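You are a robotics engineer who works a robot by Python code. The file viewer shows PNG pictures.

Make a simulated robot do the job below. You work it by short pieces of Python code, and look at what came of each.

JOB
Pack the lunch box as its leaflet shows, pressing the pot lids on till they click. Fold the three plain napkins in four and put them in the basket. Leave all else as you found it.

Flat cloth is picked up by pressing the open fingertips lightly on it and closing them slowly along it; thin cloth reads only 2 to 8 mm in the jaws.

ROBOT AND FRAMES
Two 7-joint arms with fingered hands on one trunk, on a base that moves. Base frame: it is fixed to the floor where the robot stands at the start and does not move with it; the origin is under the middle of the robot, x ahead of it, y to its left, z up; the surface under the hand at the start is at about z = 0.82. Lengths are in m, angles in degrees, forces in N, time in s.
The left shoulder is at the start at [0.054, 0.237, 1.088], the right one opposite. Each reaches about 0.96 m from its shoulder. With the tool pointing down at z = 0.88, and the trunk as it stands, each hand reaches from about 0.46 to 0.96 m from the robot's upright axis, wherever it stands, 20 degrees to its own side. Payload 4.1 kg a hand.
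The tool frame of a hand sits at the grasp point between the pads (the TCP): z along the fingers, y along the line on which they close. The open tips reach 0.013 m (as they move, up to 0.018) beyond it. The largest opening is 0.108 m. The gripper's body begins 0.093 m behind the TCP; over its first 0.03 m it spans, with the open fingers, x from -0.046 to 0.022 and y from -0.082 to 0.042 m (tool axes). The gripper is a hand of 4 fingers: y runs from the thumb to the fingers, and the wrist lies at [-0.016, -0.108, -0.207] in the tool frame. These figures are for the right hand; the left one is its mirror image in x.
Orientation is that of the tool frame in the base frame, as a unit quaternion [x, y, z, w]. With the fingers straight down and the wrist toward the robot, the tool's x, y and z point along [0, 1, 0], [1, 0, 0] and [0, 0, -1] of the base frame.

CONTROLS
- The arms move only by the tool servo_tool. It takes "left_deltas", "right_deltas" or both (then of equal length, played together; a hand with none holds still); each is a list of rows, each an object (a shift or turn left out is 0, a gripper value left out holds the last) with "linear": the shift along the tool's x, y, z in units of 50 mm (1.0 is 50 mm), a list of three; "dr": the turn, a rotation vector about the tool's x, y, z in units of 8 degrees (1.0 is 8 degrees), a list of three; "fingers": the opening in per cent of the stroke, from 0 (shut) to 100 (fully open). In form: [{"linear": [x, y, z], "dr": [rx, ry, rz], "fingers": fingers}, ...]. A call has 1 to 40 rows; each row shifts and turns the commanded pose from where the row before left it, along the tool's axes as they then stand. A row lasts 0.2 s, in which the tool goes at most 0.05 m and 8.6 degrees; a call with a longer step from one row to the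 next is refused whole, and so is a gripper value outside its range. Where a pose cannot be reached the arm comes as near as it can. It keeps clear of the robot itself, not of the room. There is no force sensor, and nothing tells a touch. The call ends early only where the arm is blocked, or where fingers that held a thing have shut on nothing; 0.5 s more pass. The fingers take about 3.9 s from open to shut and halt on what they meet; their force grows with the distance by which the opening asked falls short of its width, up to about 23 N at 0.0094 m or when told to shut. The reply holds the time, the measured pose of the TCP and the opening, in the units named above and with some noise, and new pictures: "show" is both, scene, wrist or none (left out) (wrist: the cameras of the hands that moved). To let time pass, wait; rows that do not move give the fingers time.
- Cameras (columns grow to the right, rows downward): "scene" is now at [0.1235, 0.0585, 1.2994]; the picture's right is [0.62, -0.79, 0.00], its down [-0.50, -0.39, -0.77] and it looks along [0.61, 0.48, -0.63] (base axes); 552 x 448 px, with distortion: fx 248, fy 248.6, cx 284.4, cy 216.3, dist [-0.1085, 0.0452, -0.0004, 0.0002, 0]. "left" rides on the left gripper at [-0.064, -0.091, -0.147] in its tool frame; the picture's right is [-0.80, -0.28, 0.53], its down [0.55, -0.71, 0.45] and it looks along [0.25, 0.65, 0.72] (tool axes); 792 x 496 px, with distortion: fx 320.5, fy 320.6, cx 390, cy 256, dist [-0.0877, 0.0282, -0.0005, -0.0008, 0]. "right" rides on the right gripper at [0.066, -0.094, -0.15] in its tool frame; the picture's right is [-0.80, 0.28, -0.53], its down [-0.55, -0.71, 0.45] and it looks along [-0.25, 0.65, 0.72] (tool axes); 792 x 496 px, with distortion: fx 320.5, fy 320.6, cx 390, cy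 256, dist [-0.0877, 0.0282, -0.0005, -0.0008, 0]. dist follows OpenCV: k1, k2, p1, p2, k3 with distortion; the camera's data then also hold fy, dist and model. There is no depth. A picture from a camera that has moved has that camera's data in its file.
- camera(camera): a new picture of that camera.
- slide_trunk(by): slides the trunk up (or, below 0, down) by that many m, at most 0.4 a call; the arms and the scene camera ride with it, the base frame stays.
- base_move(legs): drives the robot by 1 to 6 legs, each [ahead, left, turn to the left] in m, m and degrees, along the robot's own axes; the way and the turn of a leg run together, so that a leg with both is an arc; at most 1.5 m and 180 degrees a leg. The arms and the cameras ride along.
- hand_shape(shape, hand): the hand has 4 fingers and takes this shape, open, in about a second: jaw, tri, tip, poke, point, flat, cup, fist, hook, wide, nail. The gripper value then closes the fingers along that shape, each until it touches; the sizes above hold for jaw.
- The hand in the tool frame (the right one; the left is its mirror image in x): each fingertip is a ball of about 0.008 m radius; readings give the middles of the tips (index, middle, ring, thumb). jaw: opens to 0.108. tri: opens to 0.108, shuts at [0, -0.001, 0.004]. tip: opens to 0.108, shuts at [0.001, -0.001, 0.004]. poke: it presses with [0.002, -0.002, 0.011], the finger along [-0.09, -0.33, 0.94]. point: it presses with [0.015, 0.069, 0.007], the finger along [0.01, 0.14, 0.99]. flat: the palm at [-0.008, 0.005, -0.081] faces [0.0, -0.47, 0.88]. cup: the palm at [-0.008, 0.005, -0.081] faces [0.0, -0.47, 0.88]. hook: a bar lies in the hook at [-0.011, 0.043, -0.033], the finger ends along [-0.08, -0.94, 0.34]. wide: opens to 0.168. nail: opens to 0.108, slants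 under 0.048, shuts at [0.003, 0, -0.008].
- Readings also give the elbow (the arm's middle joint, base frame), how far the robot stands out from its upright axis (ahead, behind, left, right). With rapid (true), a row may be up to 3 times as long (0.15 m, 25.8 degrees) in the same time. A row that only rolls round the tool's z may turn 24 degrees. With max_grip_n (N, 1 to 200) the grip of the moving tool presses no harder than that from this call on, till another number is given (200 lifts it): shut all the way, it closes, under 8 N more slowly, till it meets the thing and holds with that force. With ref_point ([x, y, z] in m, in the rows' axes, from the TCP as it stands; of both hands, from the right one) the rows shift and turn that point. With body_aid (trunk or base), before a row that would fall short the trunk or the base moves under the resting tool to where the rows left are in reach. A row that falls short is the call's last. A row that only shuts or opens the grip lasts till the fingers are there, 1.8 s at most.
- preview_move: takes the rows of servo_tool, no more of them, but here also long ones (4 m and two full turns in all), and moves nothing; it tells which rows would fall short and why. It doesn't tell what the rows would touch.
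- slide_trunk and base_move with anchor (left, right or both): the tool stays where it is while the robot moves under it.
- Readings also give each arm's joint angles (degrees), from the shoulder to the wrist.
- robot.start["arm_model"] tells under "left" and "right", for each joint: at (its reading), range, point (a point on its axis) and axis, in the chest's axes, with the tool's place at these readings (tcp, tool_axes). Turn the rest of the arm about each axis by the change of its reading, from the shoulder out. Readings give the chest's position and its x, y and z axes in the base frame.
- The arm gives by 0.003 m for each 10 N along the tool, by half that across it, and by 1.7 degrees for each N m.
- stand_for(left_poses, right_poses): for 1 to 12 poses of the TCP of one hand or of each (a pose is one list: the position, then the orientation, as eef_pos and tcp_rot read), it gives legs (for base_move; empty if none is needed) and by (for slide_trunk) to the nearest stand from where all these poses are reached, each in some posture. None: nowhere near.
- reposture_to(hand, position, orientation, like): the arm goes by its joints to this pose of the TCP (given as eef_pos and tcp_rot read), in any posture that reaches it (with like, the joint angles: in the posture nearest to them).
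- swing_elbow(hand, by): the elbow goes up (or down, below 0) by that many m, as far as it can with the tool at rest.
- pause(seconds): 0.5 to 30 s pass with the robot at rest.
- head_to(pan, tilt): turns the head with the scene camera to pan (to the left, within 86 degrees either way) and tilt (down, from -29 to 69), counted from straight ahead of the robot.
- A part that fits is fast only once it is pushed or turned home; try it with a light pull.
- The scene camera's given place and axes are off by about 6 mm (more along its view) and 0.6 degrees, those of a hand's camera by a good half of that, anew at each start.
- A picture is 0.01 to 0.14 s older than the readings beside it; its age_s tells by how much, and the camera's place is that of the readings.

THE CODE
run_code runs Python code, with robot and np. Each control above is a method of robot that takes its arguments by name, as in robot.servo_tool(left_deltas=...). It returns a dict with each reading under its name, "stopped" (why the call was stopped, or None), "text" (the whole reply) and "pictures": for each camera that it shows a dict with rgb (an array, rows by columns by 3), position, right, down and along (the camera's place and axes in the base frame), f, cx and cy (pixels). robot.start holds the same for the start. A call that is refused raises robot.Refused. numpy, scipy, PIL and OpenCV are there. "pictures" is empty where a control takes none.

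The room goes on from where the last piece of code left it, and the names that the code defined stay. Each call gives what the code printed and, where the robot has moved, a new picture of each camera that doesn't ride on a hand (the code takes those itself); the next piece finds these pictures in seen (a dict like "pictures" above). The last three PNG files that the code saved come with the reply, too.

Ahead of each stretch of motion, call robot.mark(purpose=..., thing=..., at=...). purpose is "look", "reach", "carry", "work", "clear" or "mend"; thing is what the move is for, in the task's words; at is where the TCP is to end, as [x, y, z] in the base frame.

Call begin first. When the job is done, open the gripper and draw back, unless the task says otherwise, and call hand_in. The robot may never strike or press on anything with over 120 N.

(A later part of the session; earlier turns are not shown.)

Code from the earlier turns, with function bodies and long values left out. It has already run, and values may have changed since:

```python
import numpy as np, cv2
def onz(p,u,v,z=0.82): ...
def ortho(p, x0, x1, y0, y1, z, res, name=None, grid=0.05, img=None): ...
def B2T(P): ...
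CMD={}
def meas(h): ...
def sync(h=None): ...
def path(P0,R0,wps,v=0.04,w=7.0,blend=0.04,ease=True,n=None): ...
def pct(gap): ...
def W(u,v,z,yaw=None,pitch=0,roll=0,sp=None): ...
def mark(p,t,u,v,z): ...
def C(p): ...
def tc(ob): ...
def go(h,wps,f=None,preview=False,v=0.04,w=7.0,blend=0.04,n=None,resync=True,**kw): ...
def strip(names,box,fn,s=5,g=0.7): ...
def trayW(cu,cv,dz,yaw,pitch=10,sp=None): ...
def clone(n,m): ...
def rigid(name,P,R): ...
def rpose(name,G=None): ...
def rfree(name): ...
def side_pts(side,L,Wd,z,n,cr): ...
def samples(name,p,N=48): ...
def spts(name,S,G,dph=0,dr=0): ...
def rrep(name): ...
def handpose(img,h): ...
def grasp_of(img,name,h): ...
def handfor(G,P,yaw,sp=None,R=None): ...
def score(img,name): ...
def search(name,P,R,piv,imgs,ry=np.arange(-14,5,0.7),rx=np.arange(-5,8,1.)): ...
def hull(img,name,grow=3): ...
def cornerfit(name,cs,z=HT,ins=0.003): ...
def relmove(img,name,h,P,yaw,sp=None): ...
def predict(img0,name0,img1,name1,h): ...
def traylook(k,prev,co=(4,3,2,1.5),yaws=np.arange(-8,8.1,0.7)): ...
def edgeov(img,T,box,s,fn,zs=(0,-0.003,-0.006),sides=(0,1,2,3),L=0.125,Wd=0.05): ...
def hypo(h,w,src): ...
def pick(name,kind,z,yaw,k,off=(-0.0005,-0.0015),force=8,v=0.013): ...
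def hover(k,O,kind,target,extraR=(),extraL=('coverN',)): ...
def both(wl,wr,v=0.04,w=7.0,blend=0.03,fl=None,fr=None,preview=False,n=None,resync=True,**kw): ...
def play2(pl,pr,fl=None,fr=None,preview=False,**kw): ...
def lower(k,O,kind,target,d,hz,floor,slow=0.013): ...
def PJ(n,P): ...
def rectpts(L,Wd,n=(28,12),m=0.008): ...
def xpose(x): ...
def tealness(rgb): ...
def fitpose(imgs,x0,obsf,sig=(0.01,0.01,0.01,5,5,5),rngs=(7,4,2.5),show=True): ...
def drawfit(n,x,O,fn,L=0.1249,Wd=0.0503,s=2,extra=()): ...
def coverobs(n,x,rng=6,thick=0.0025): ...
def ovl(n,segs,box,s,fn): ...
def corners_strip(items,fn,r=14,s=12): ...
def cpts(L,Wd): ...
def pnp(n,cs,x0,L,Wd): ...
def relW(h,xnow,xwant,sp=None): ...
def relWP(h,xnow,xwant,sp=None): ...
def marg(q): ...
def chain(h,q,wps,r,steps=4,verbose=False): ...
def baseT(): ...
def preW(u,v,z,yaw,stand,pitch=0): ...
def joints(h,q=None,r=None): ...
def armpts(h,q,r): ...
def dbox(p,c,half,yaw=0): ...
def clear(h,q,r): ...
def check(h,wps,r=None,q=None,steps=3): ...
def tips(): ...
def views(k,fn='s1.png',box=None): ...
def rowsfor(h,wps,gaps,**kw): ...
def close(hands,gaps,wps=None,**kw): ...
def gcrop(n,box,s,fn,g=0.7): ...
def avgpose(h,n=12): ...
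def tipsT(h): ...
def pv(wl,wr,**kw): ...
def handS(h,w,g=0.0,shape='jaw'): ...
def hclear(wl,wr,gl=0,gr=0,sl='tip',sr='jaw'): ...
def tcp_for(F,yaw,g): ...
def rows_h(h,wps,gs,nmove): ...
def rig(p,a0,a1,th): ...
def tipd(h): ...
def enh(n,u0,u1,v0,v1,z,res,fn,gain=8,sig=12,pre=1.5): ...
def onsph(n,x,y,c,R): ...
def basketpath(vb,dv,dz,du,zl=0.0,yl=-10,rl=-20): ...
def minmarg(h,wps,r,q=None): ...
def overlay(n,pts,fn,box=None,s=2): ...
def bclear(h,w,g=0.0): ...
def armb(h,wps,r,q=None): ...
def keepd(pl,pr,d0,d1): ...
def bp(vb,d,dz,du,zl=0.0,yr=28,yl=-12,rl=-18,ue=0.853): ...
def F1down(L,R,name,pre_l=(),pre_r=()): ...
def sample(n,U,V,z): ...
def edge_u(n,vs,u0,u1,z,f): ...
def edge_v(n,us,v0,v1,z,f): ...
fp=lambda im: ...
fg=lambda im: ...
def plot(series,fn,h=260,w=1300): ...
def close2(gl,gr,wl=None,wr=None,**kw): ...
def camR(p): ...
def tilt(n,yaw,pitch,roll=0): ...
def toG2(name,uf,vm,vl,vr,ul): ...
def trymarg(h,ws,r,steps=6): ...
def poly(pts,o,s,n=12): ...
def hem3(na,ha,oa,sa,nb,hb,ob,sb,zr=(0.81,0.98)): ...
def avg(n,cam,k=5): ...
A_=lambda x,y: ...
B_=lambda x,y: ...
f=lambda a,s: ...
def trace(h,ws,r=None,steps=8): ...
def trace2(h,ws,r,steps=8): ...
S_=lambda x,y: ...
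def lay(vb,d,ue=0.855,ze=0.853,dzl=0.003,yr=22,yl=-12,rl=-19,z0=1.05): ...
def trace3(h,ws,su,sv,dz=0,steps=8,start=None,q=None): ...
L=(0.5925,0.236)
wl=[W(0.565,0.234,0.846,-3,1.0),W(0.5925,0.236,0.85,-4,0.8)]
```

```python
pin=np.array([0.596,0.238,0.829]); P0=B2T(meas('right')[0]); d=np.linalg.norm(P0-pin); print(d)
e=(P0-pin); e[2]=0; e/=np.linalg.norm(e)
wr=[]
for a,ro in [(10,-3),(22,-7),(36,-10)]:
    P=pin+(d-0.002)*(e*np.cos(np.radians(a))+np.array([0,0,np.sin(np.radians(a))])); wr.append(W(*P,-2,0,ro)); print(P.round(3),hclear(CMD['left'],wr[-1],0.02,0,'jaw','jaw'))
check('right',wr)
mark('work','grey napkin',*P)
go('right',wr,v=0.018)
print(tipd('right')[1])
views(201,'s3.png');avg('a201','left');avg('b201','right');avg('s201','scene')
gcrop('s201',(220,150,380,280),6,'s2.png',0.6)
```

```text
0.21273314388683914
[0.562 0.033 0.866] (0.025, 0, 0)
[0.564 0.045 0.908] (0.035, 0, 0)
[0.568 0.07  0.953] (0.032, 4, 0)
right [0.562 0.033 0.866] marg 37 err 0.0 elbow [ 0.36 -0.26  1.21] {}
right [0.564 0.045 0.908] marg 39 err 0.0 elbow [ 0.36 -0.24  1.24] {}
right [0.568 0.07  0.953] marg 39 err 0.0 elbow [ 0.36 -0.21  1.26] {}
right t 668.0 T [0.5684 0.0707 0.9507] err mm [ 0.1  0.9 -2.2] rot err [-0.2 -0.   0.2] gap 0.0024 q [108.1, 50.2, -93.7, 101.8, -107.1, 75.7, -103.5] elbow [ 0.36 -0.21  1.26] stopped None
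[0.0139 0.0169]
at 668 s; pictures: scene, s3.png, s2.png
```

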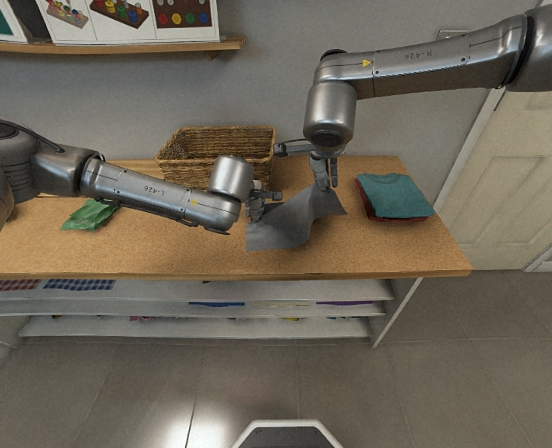

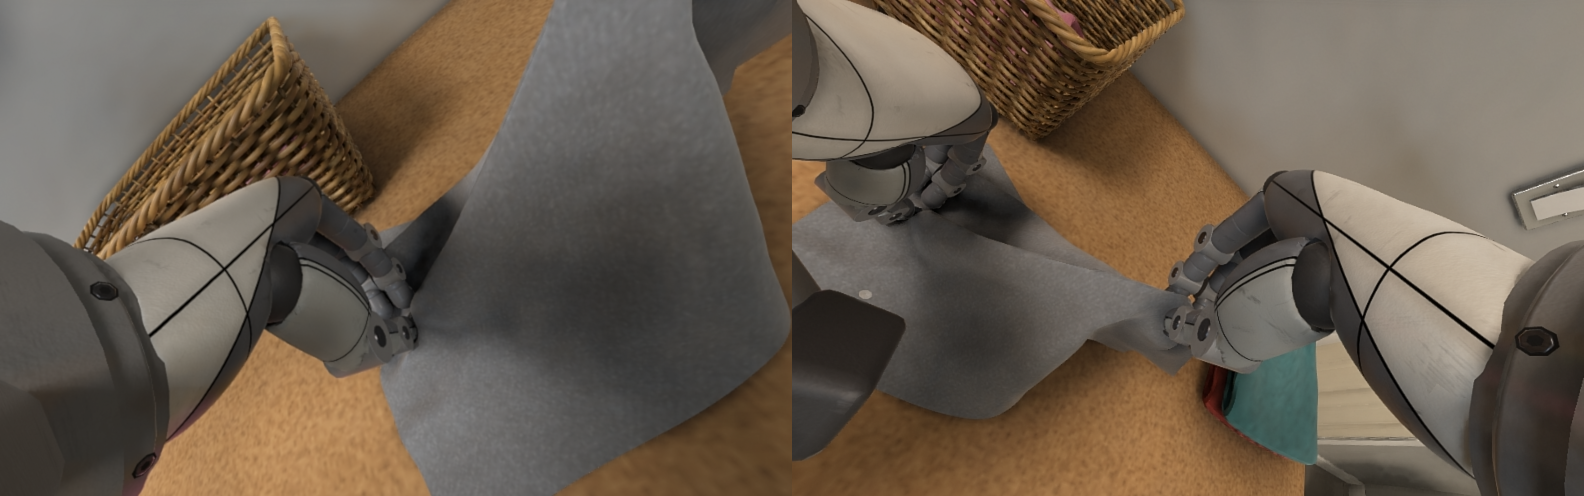

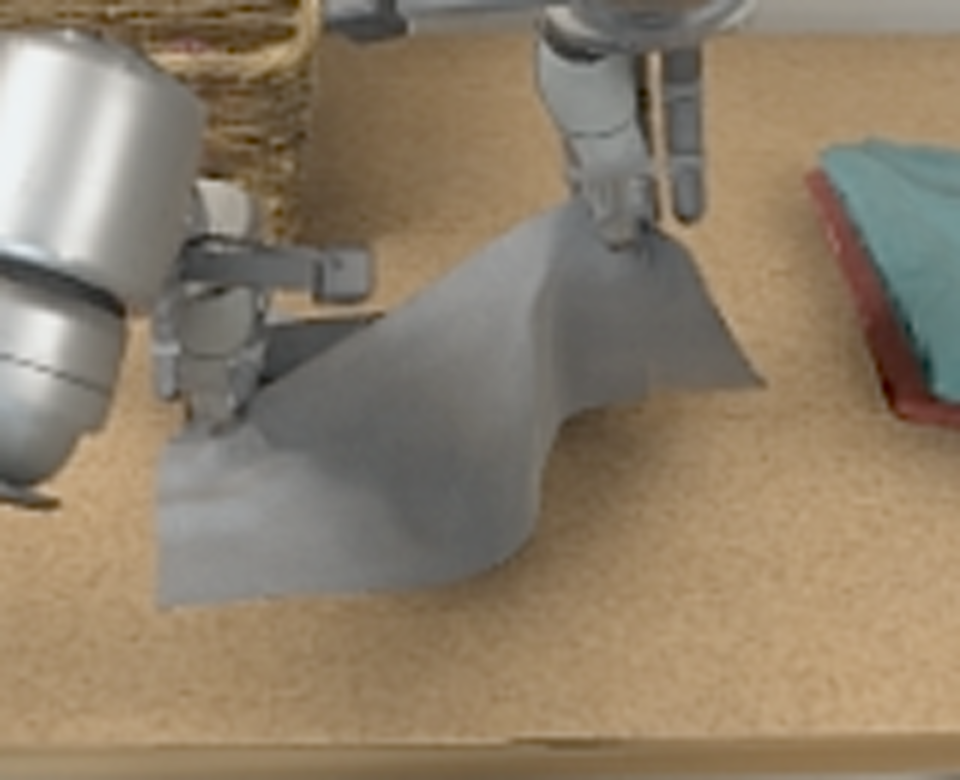

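```python
mark('reach','grey napkin',0.59,0.21,0.84)
sync('left')
wl=[W(0.592,0.238,0.842,-4,0,-6),W(0.588,0.213,0.843,-6,0,-18)]
print([hclear(w,CMD['right'],0.04,0,'jaw','jaw') for w in wl]); check('left',wl)
close(['left'],[0.018,0.024,0.03,0.035,0.04,0.04],wps={'left':wl})
print(tipsT('left'))
views(202,'s3.png');avg('a202','left');avg('b202','right');avg('s202','scene')
gcrop('a202',(320,180,600,440),3.6,'s2.png',0.6); gcrop('b202',(20,130,300,340),3.8,'s1.png',0.6)
```

```text
[(0.048, 4, 0), (0.046, 0, 0)]
left [0.592 0.238 0.842] marg 25 err 0.0 elbow [0.37 0.59 1.14] {}
left [0.588 0.213 0.843] marg 26 err 0.0 elbow [0.36 0.61 1.12] {}
left t 669.8 T [0.5865 0.2139 0.8383] err mm [-1.5  0.9 -4.7] rot err [0.2 0.5 0.1] gap 0.0394 q [81.2, 53.9, -92.4, 118.7, 40.5, -51.4, 103.5] elbow [0.36 0.61 1.11] stopped None
[[0.6133 0.2021 0.8375]
 [0.6142 0.2195 0.8312]
 [0.6162 0.2363 0.8299]
 [0.5587 0.218  0.8353]]
at 670 s; pictures: scene, s3.png, s2.png, s1.png
```

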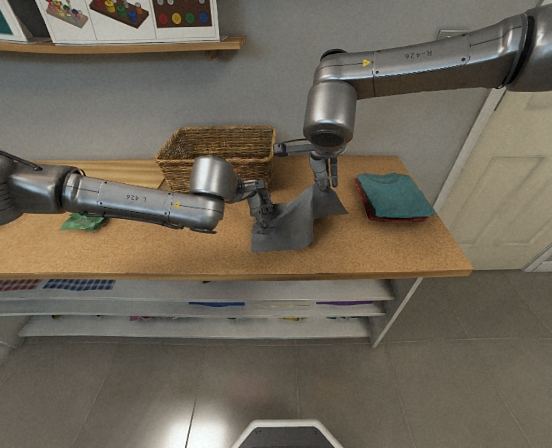

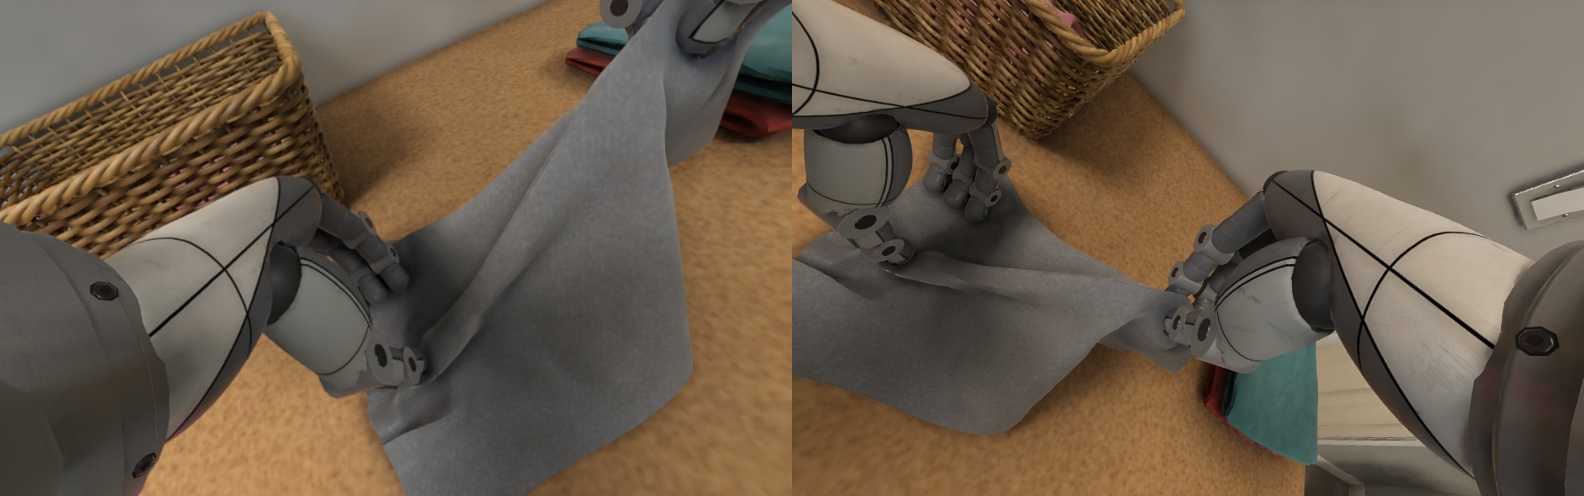

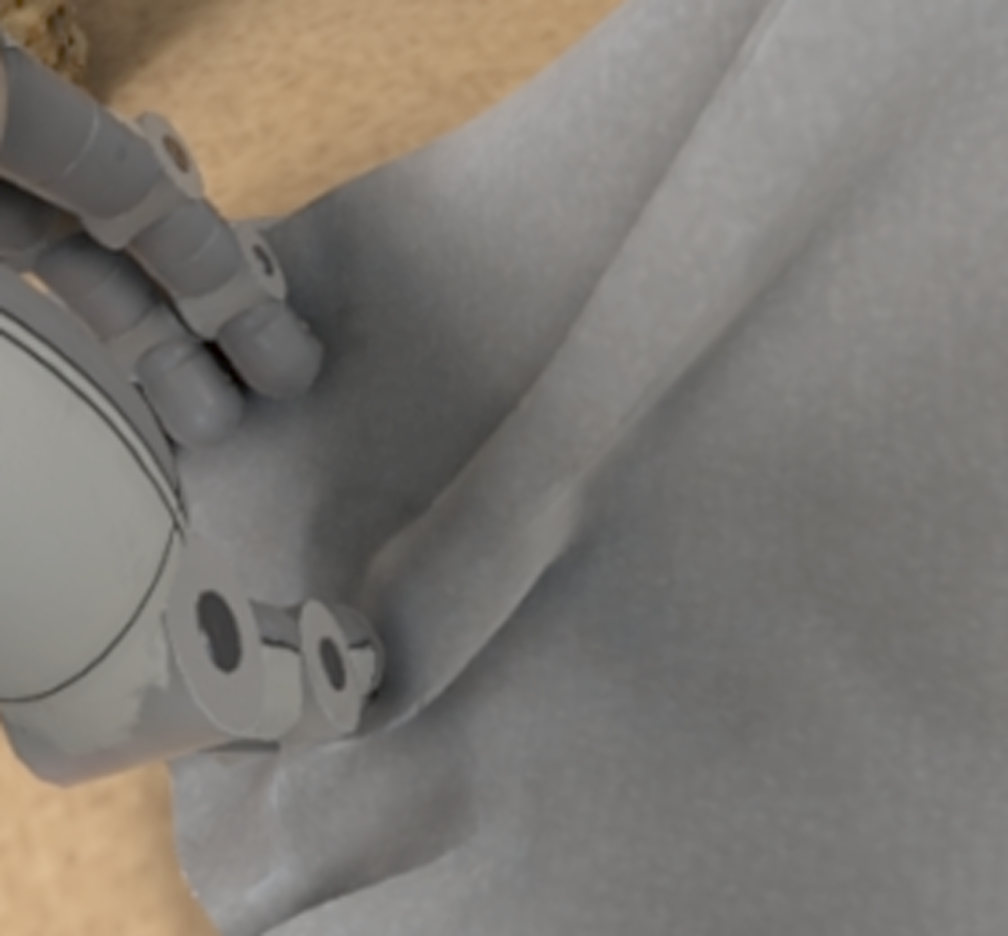

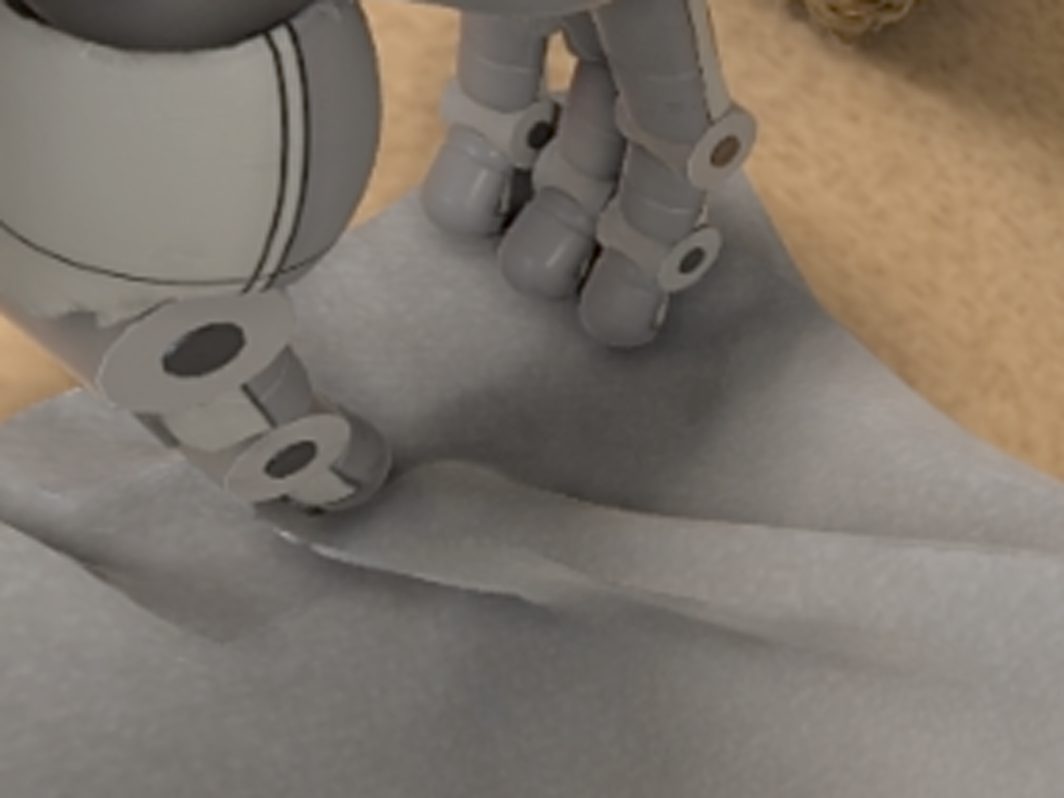

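```python
go('left',[W(0.580,0.213,0.868,-6,0,-20)],f=pct(0.05),v=0.012)
views(203,'s3.png');avg('a203','left');avg('b203','right');avg('s203','scene')
gcrop('a203',(320,150,660,490),3,'s2.png',0.6); gcrop('b203',(0,120,330,400),3.3,'s1.png',0.6)
```

```text
left t 671.0 T [0.5804 0.213  0.8673] err mm [ 0.4  0.  -0.7] rot err [ 0.  -0.1  0.2] gap 0.0499 q [83.2, 56.2, -91.6, 121.3, 42.2, -50.6, 104.6] elbow [0.35 0.62 1.13] stopped None
at 671 s; pictures: scene, s3.png, s2.png, s1.png
```

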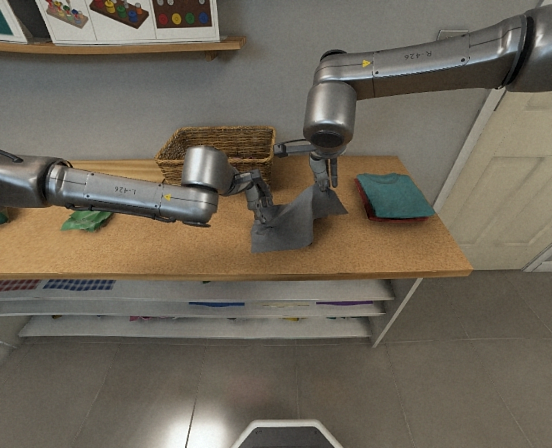

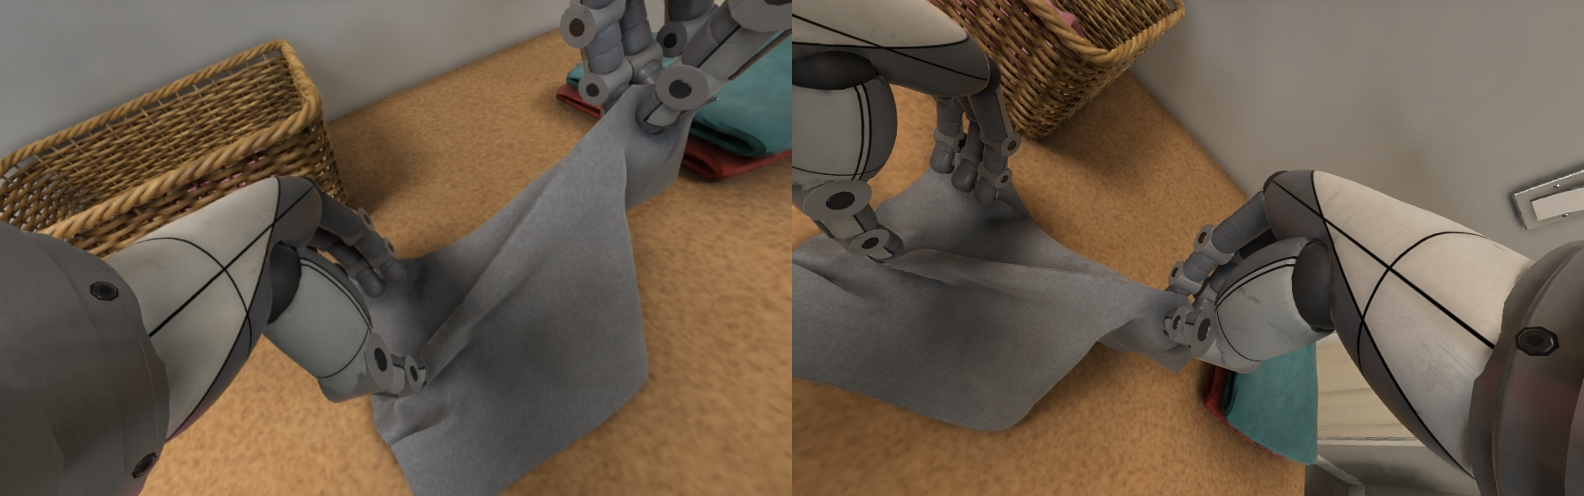

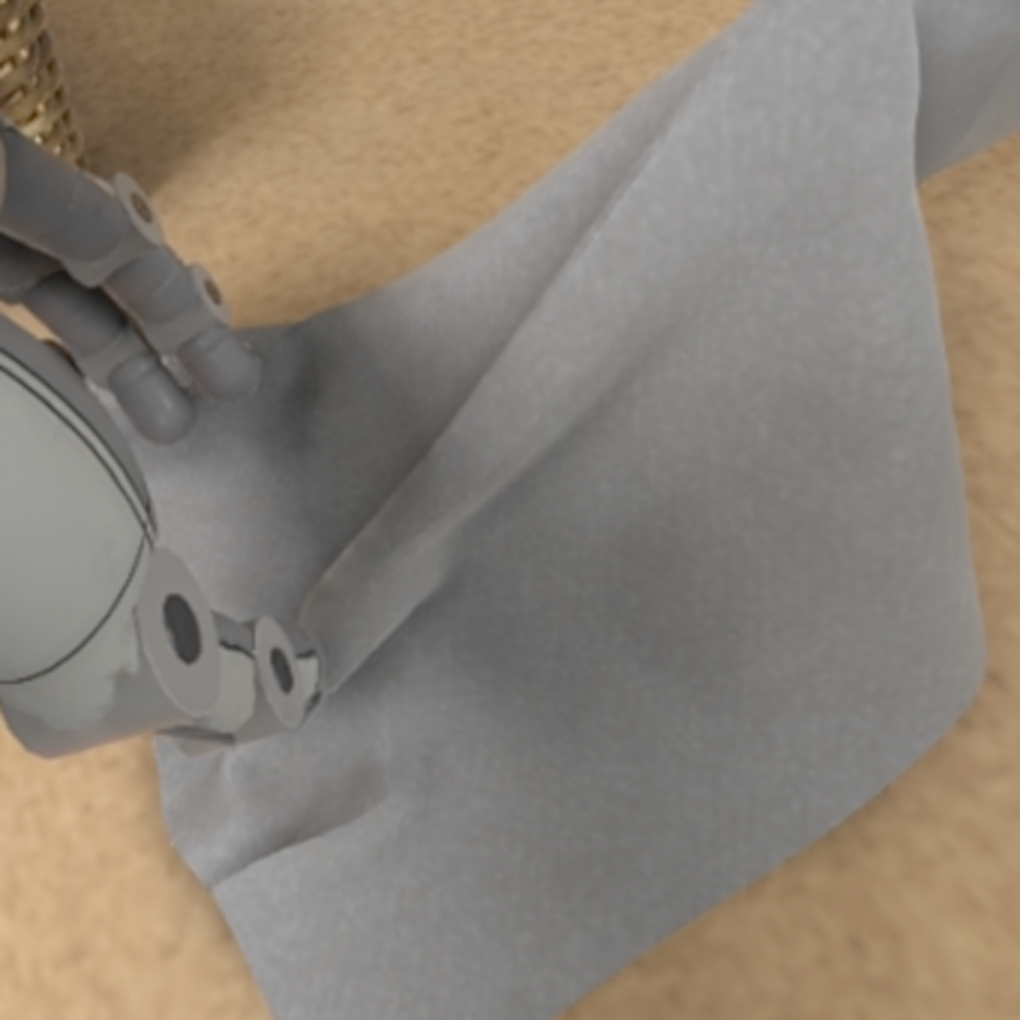

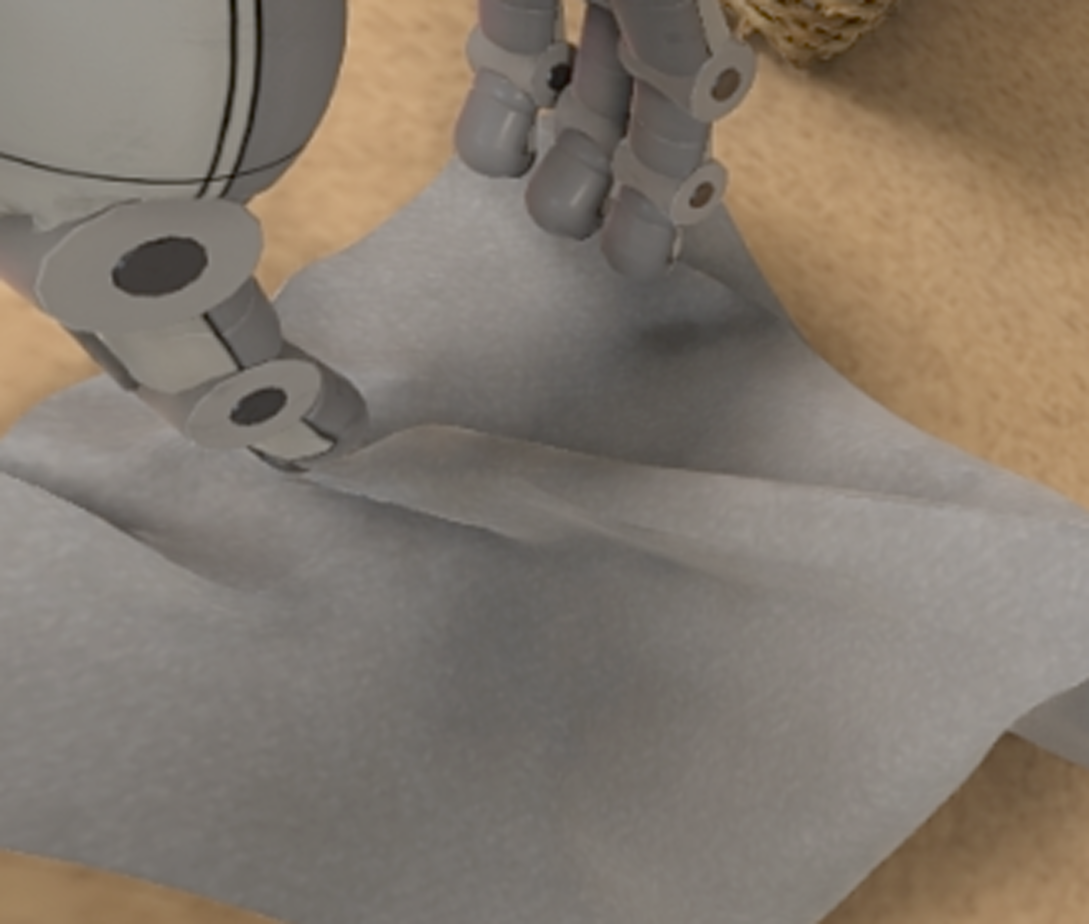

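```python
f=lambda a,b: tc([('a203',320+a[0]/3,150+a[1]/3),('b203',b[0]/3.3,120+b[1]/3.3)])
f((305,603),(440,425));f((447,570),(540,540));f((440,530),(515,478));f((385,790),(245,595))
hem3('a203',[(305,603),(370,530),(440,435),(520,330),(600,220)],(320,150),3,'b203',[(440,425),(520,440),(600,460),(750,478),(900,503),(1000,518)],(0,120),3.3,zr=(0.81,0.96))
hem3('a203',[(335,690),(390,635),(447,570)],(320,150),3,'b203',[(300,475),(400,510),(540,540)],(0,120),3.3,zr=(0.81,0.96))
ortho(C('s203'),0.42,0.72,0.0,0.30,0.8185,0.0004,'s2.png',0.02);
```

```text
[0.5687 0.2055 0.8323] [array([-1.2, -1.5]), array([-0.8,  1.7])]
[0.557  0.1766 0.8413] [array([-0.9, -1.1]), array([-0.6,  1.2])]
[0.5474 0.1827 0.8869] [array([-2.7, -3.2]), array([-1.9,  3.4])]
[0.5261 0.2078 0.832 ] [array([0.1, 0.2]), array([ 0.1, -0.2])]
[422. 351.] [(1.7, 0, [0.569, 0.205, 0.832]), (1.8, 1, [0.571, 0.205, 0.827])]
[443. 327.] [(0.7, 0, [0.545, 0.194, 0.9]), (0.8, 1, [0.546, 0.194, 0.897])]
[467. 295.] [(0.1, 22, [0.554, 0.176, 0.898]), (0.1, 23, [0.556, 0.176, 0.895])]
[493. 260.] [(0.1, 32, [0.556, 0.162, 0.914]), (0.2, 31, [0.553, 0.163, 0.918])]
[520. 223.] [(0.0, 41, [0.557, 0.148, 0.928]), (0.2, 40, [0.555, 0.15, 0.931])]
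arc [0.    0.072 0.092 0.114 0.134]
[432. 380.] [(1.4, 9, [0.556, 0.208, 0.81]), (1.5, 0, [0.538, 0.209, 0.866])]
[450. 362.] [(0.6, 6, [0.534, 0.198, 0.888]), (0.6, 7, [0.535, 0.198, 0.884])]
[469. 340.] [(0.1, 17, [0.539, 0.185, 0.886]), (0.1, 18, [0.541, 0.184, 0.881])]
arc [0.    0.082 0.096]
at 671 s; pictures: s2.png
```

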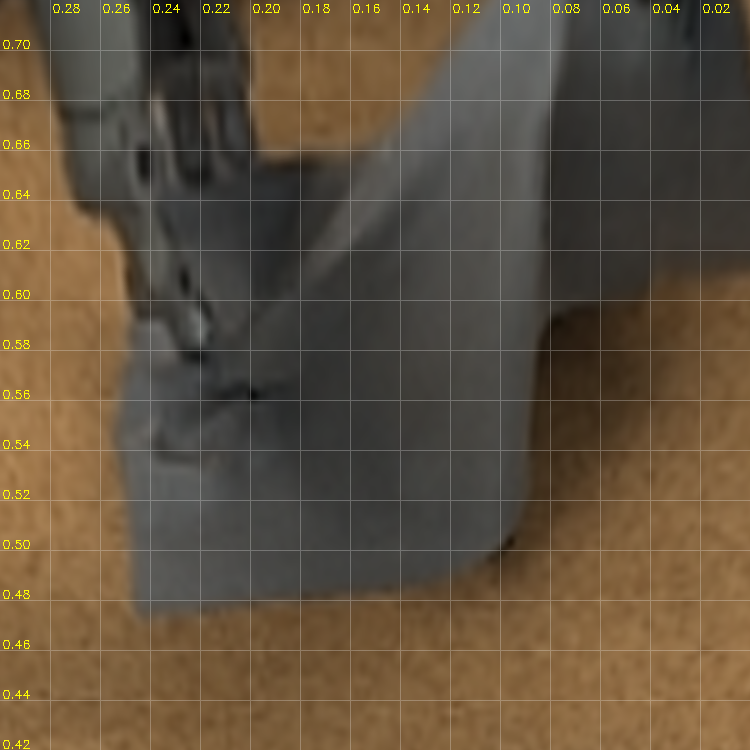

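```python
wl=[W(0.565,0.19,0.868,-5,0,-20),W(0.563,0.187,0.837,-4,0,-17,sp=0.01)]
print([hclear(w,CMD['right'],0.044,0,'jaw','jaw') for w in wl])
mark('reach','grey napkin',0.563,0.187,0.837)
go('left',wl,f=pct(0.044),v=0.015,blend=0.008)
print(tipsT('left'))
views(204,'s3.png');avg('a204','left');avg('b204','right')
gcrop('a204',(320,180,600,440),3.6,'s2.png',0.6); gcrop('b204',(20,150,300,360),3.8,'s1.png',0.6)
```

```text
[(0.014, 0, 0), (0.043, 0, 0)]
left t 672.9 T [0.5623 0.1867 0.8376] err mm [-0.7 -0.3  0.6] rot err [ 0.2  0.  -0.2] gap 0.0442 q [81.4, 50.4, -92.3, 122.0, 37.4, -58.6, 109.5] elbow [0.37 0.59 1.11] stopped None
[[0.5914 0.1751 0.8357]
 [0.5924 0.1929 0.8306]
 [0.5947 0.2097 0.8297]
 [0.5321 0.1902 0.8335]]
at 673 s; pictures: scene, s3.png, s2.png, s1.png
```

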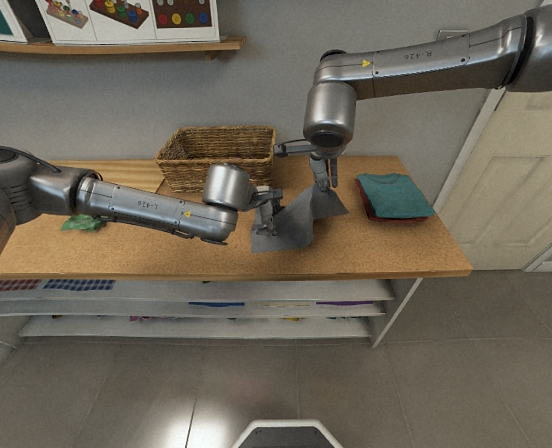

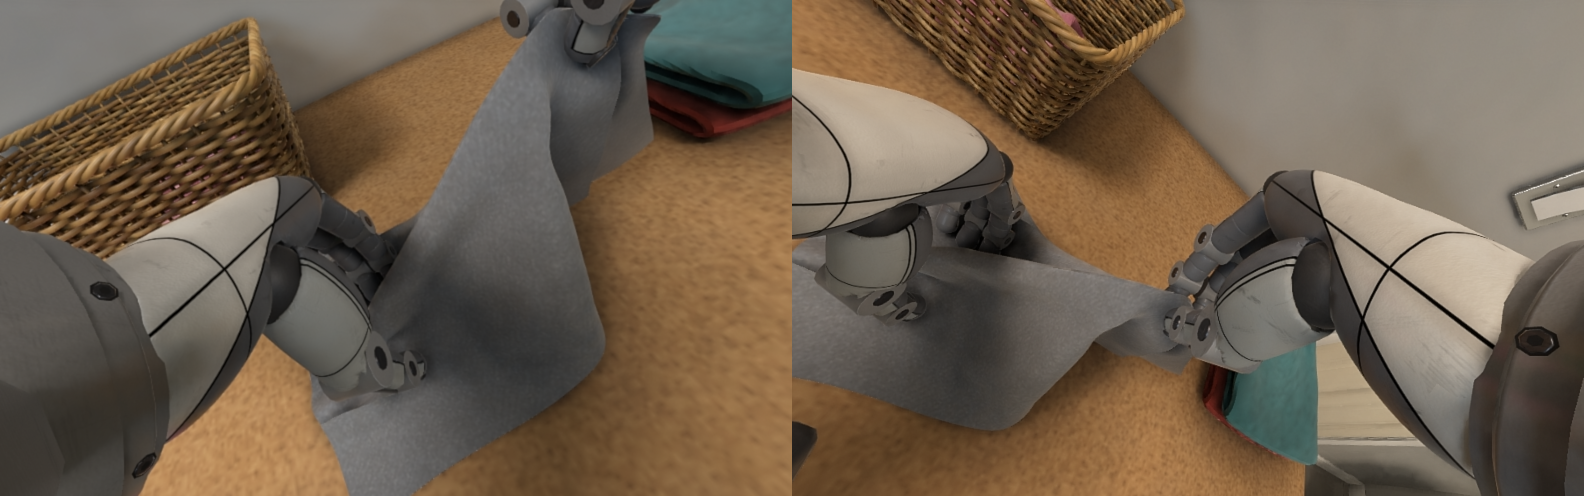

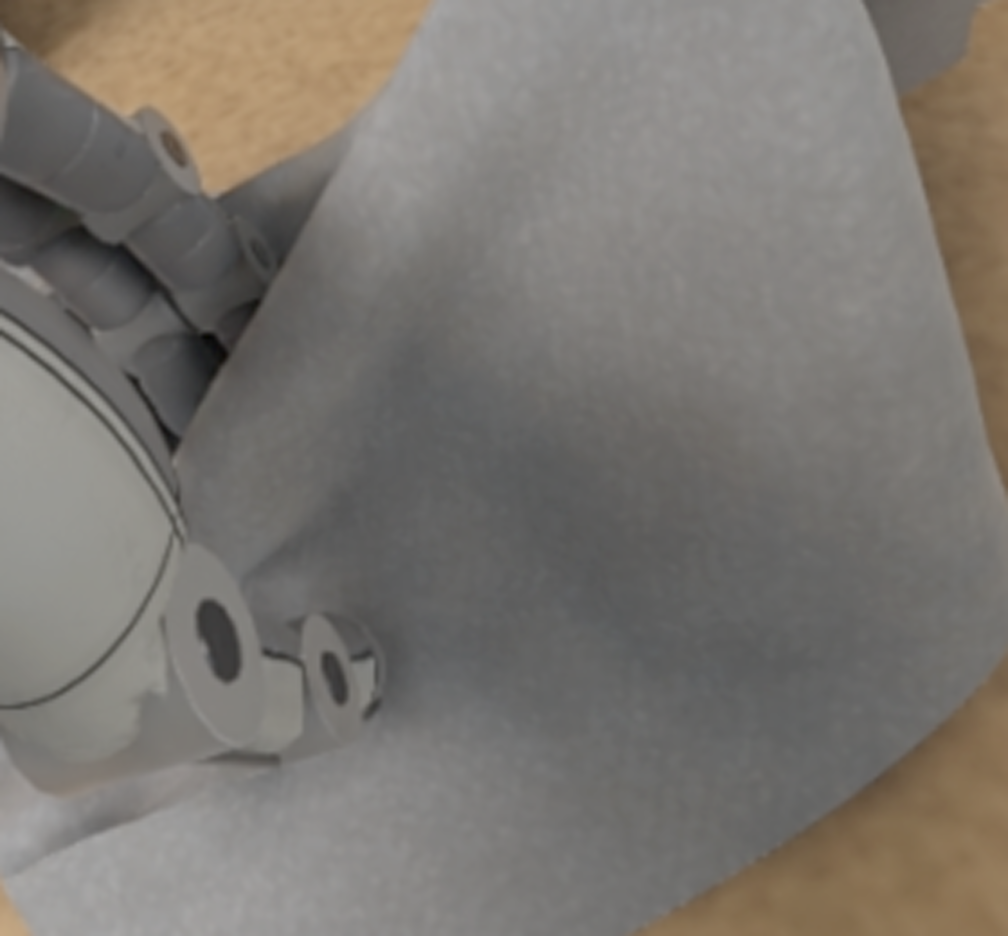

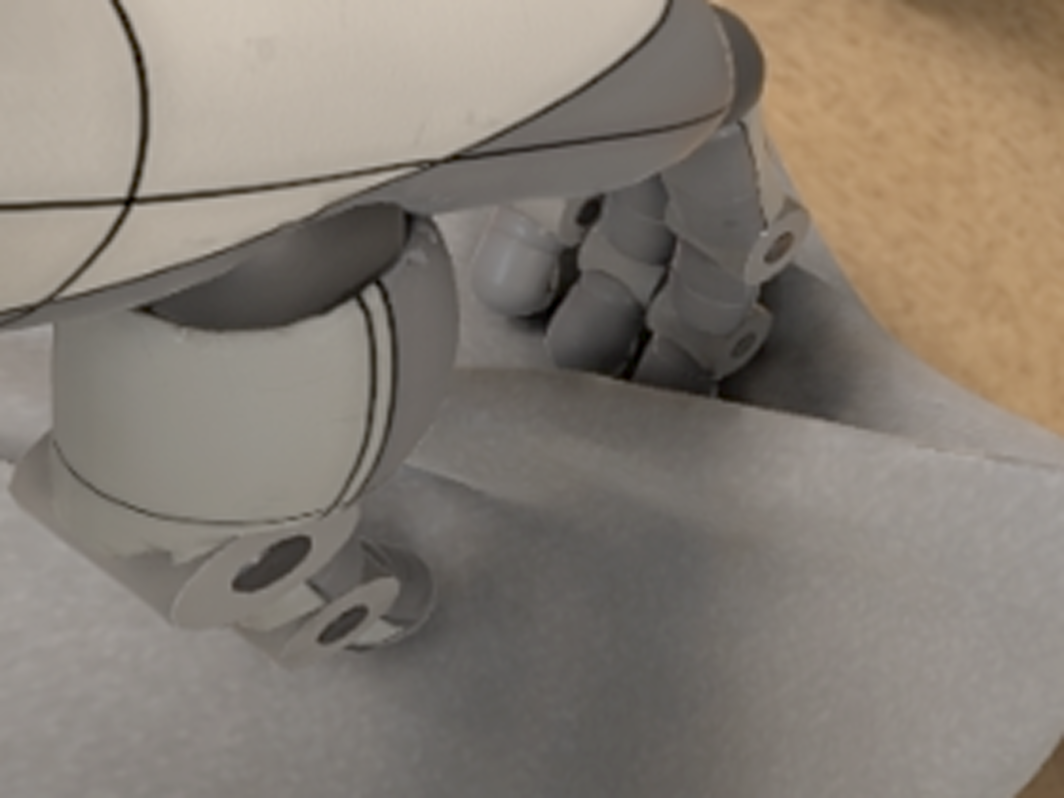

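```python
mark('work','grey napkin',0.571,0.187,0.842)
close(['left'],[0.04,0.035,0.03,0.025,0.02,0.015,0.01,0.005,0,0],wps={'left':[W(0.568,0.187,0.842,-4,0,-17),W(0.571,0.187,0.842,-4,0,-17)]})
print(tipd('left'))
views(205,'s3.png');avg('a205','left');avg('b205','right')
gcrop('a205',(320,180,600,440),3.6,'s2.png',0.6); gcrop('b205',(20,150,300,360),3.8,'s1.png',0.6)
```

```text
left t 675.6 T [0.5706 0.1868 0.8417] err mm [-0.4 -0.2 -0.3] rot err [ 0.2  0.1 -0.2] gap 0.0 q [82.7, 50.4, -92.9, 120.8, 38.9, -57.2, 109.0] elbow [0.37 0.59 1.11] stopped None
(array([[0.5759, 0.1756, 0.8397],
       [0.5771, 0.194 , 0.8338],
       [0.5734, 0.2135, 0.8323],
       [0.5597, 0.1847, 0.838 ]]), array([0.0187, 0.0202]))
at 677 s; pictures: scene, s3.png, s2.png, s1.png
```

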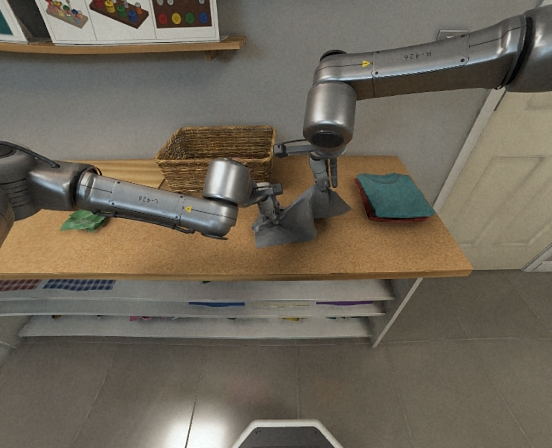

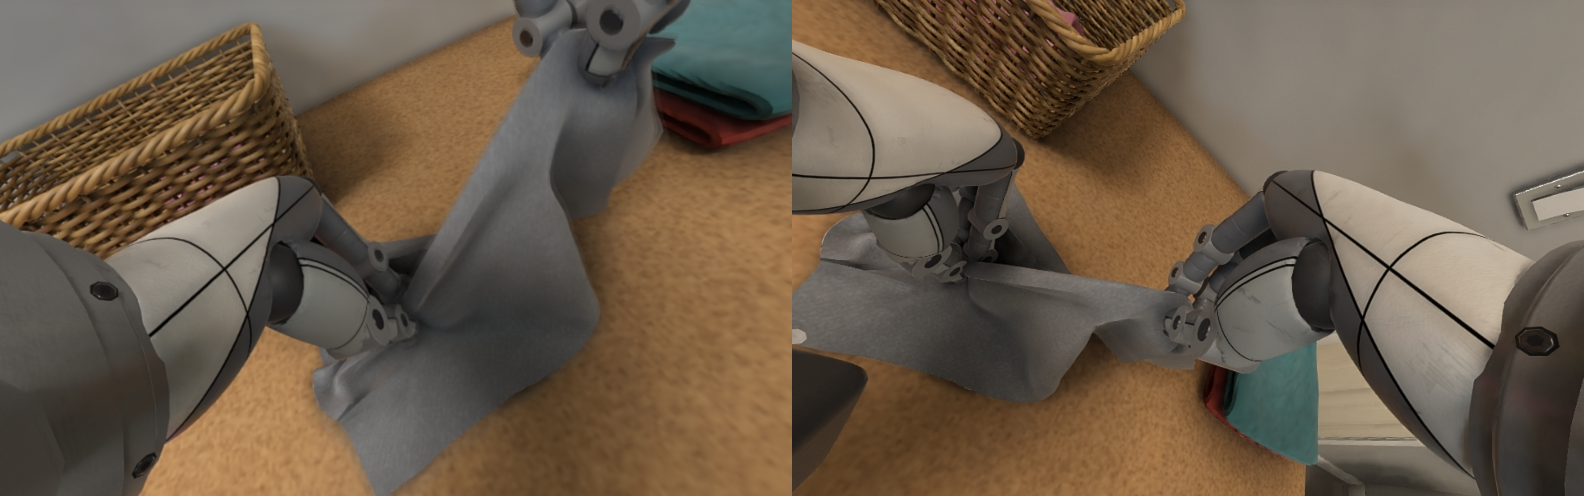

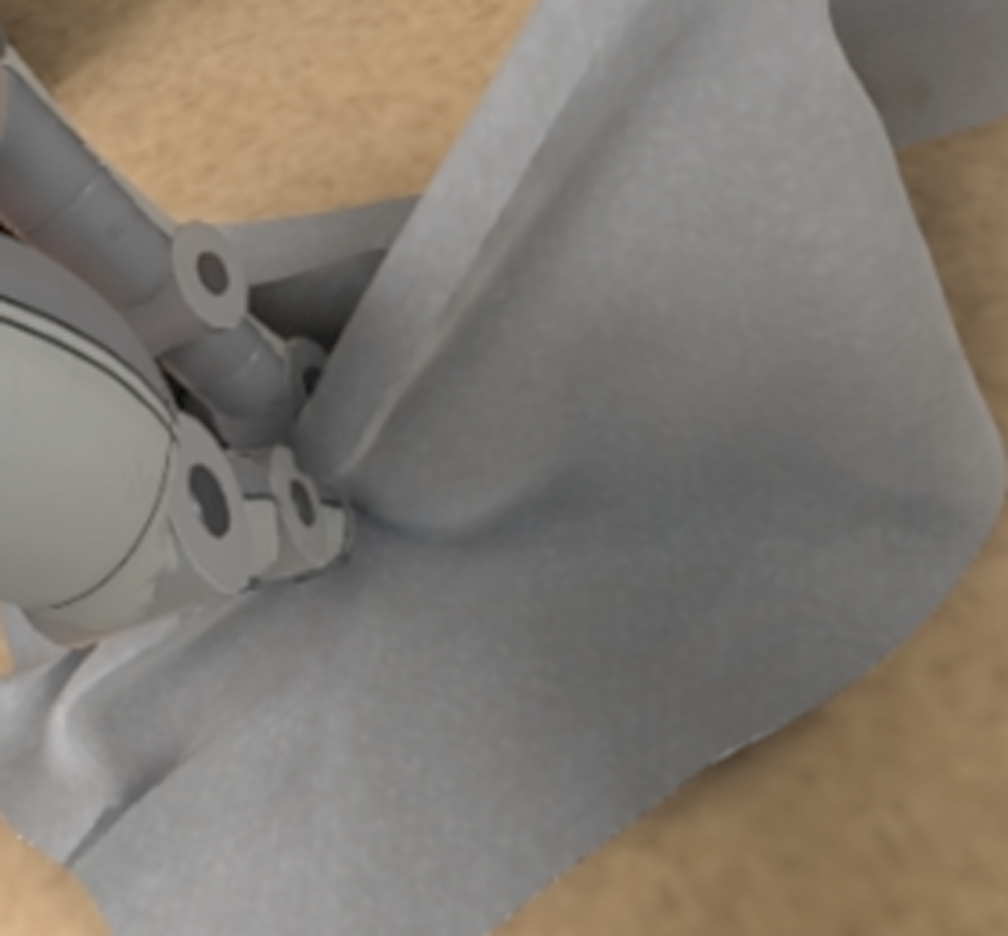

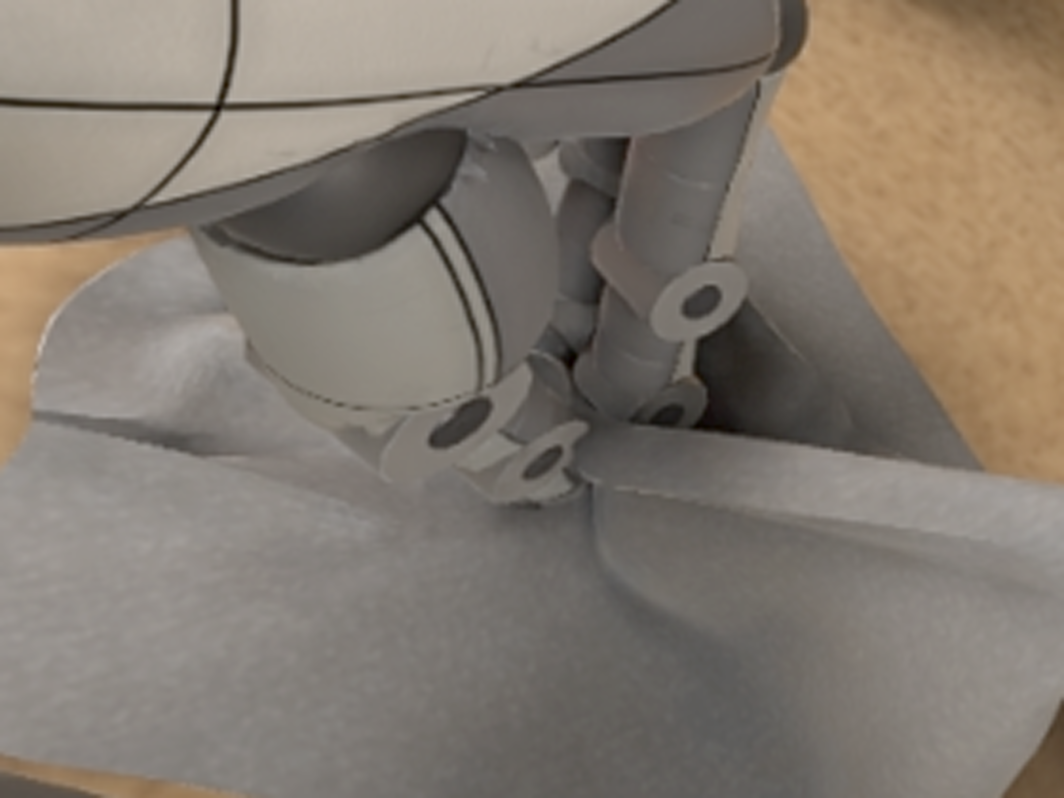

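```python
wr=[W(0.563,0.062,0.965,2,0,-3),W(0.555,0.06,0.985,4,0,4)]
wl=[W(0.566,0.205,0.905,-5,0,-16),W(0.555,0.218,0.982,-6,0,-14)]
sync(); n=10
pr=path(*CMD['right'],wr,n=n); pl=path(*CMD['left'],wl,n=n)
d0=np.linalg.norm(CMD['left'][0]-CMD['right'][0]);print(d0)
pl=keepd(pl,pr,d0,0.158)
hc=[hclear(a,b,0.0,0.0,'jaw','jaw')[0] for a,b in zip(pl,pr)];print(hc);assert min(hc)>0.012
mark('work','grey napkin',0.555,0.218,0.982)
play2(pl,pr)
print(tipd('left')[1],tipd('right')[1])
views(206,'s3.png');avg('s206','scene')
gcrop('s206',(220,130,380,270),6,'s2.png',0.6)
```

```text
0.1590124837866512
[0.031, 0.027, 0.024, 0.024, 0.025, 0.028, 0.032, 0.036, 0.041, 0.044]
left t 679.6 T [0.5551 0.2172 0.9822] err mm [ 0.1 -0.7  0.2] rot err [-0.5 -0.1  0.3] gap 0.0 q [98.2, 60.6, -88.4, 127.5, 60.9, -59.5, 99.2] elbow [0.33 0.62 1.22] stopped None
right t 679.6 T [0.5554 0.0595 0.9851] err mm [ 0.4 -0.5  0.1] rot err [-0.1 -0.1 -0.1] gap 0.0023 q [104.8, 62.4, -88.0, 107.1, -102.1, 63.8, -109.2] elbow [ 0.32 -0.28  1.25] stopped None
[0.0143 0.0154] [0.0152 0.0154]
at 681 s; pictures: scene, s3.png, s2.png
```

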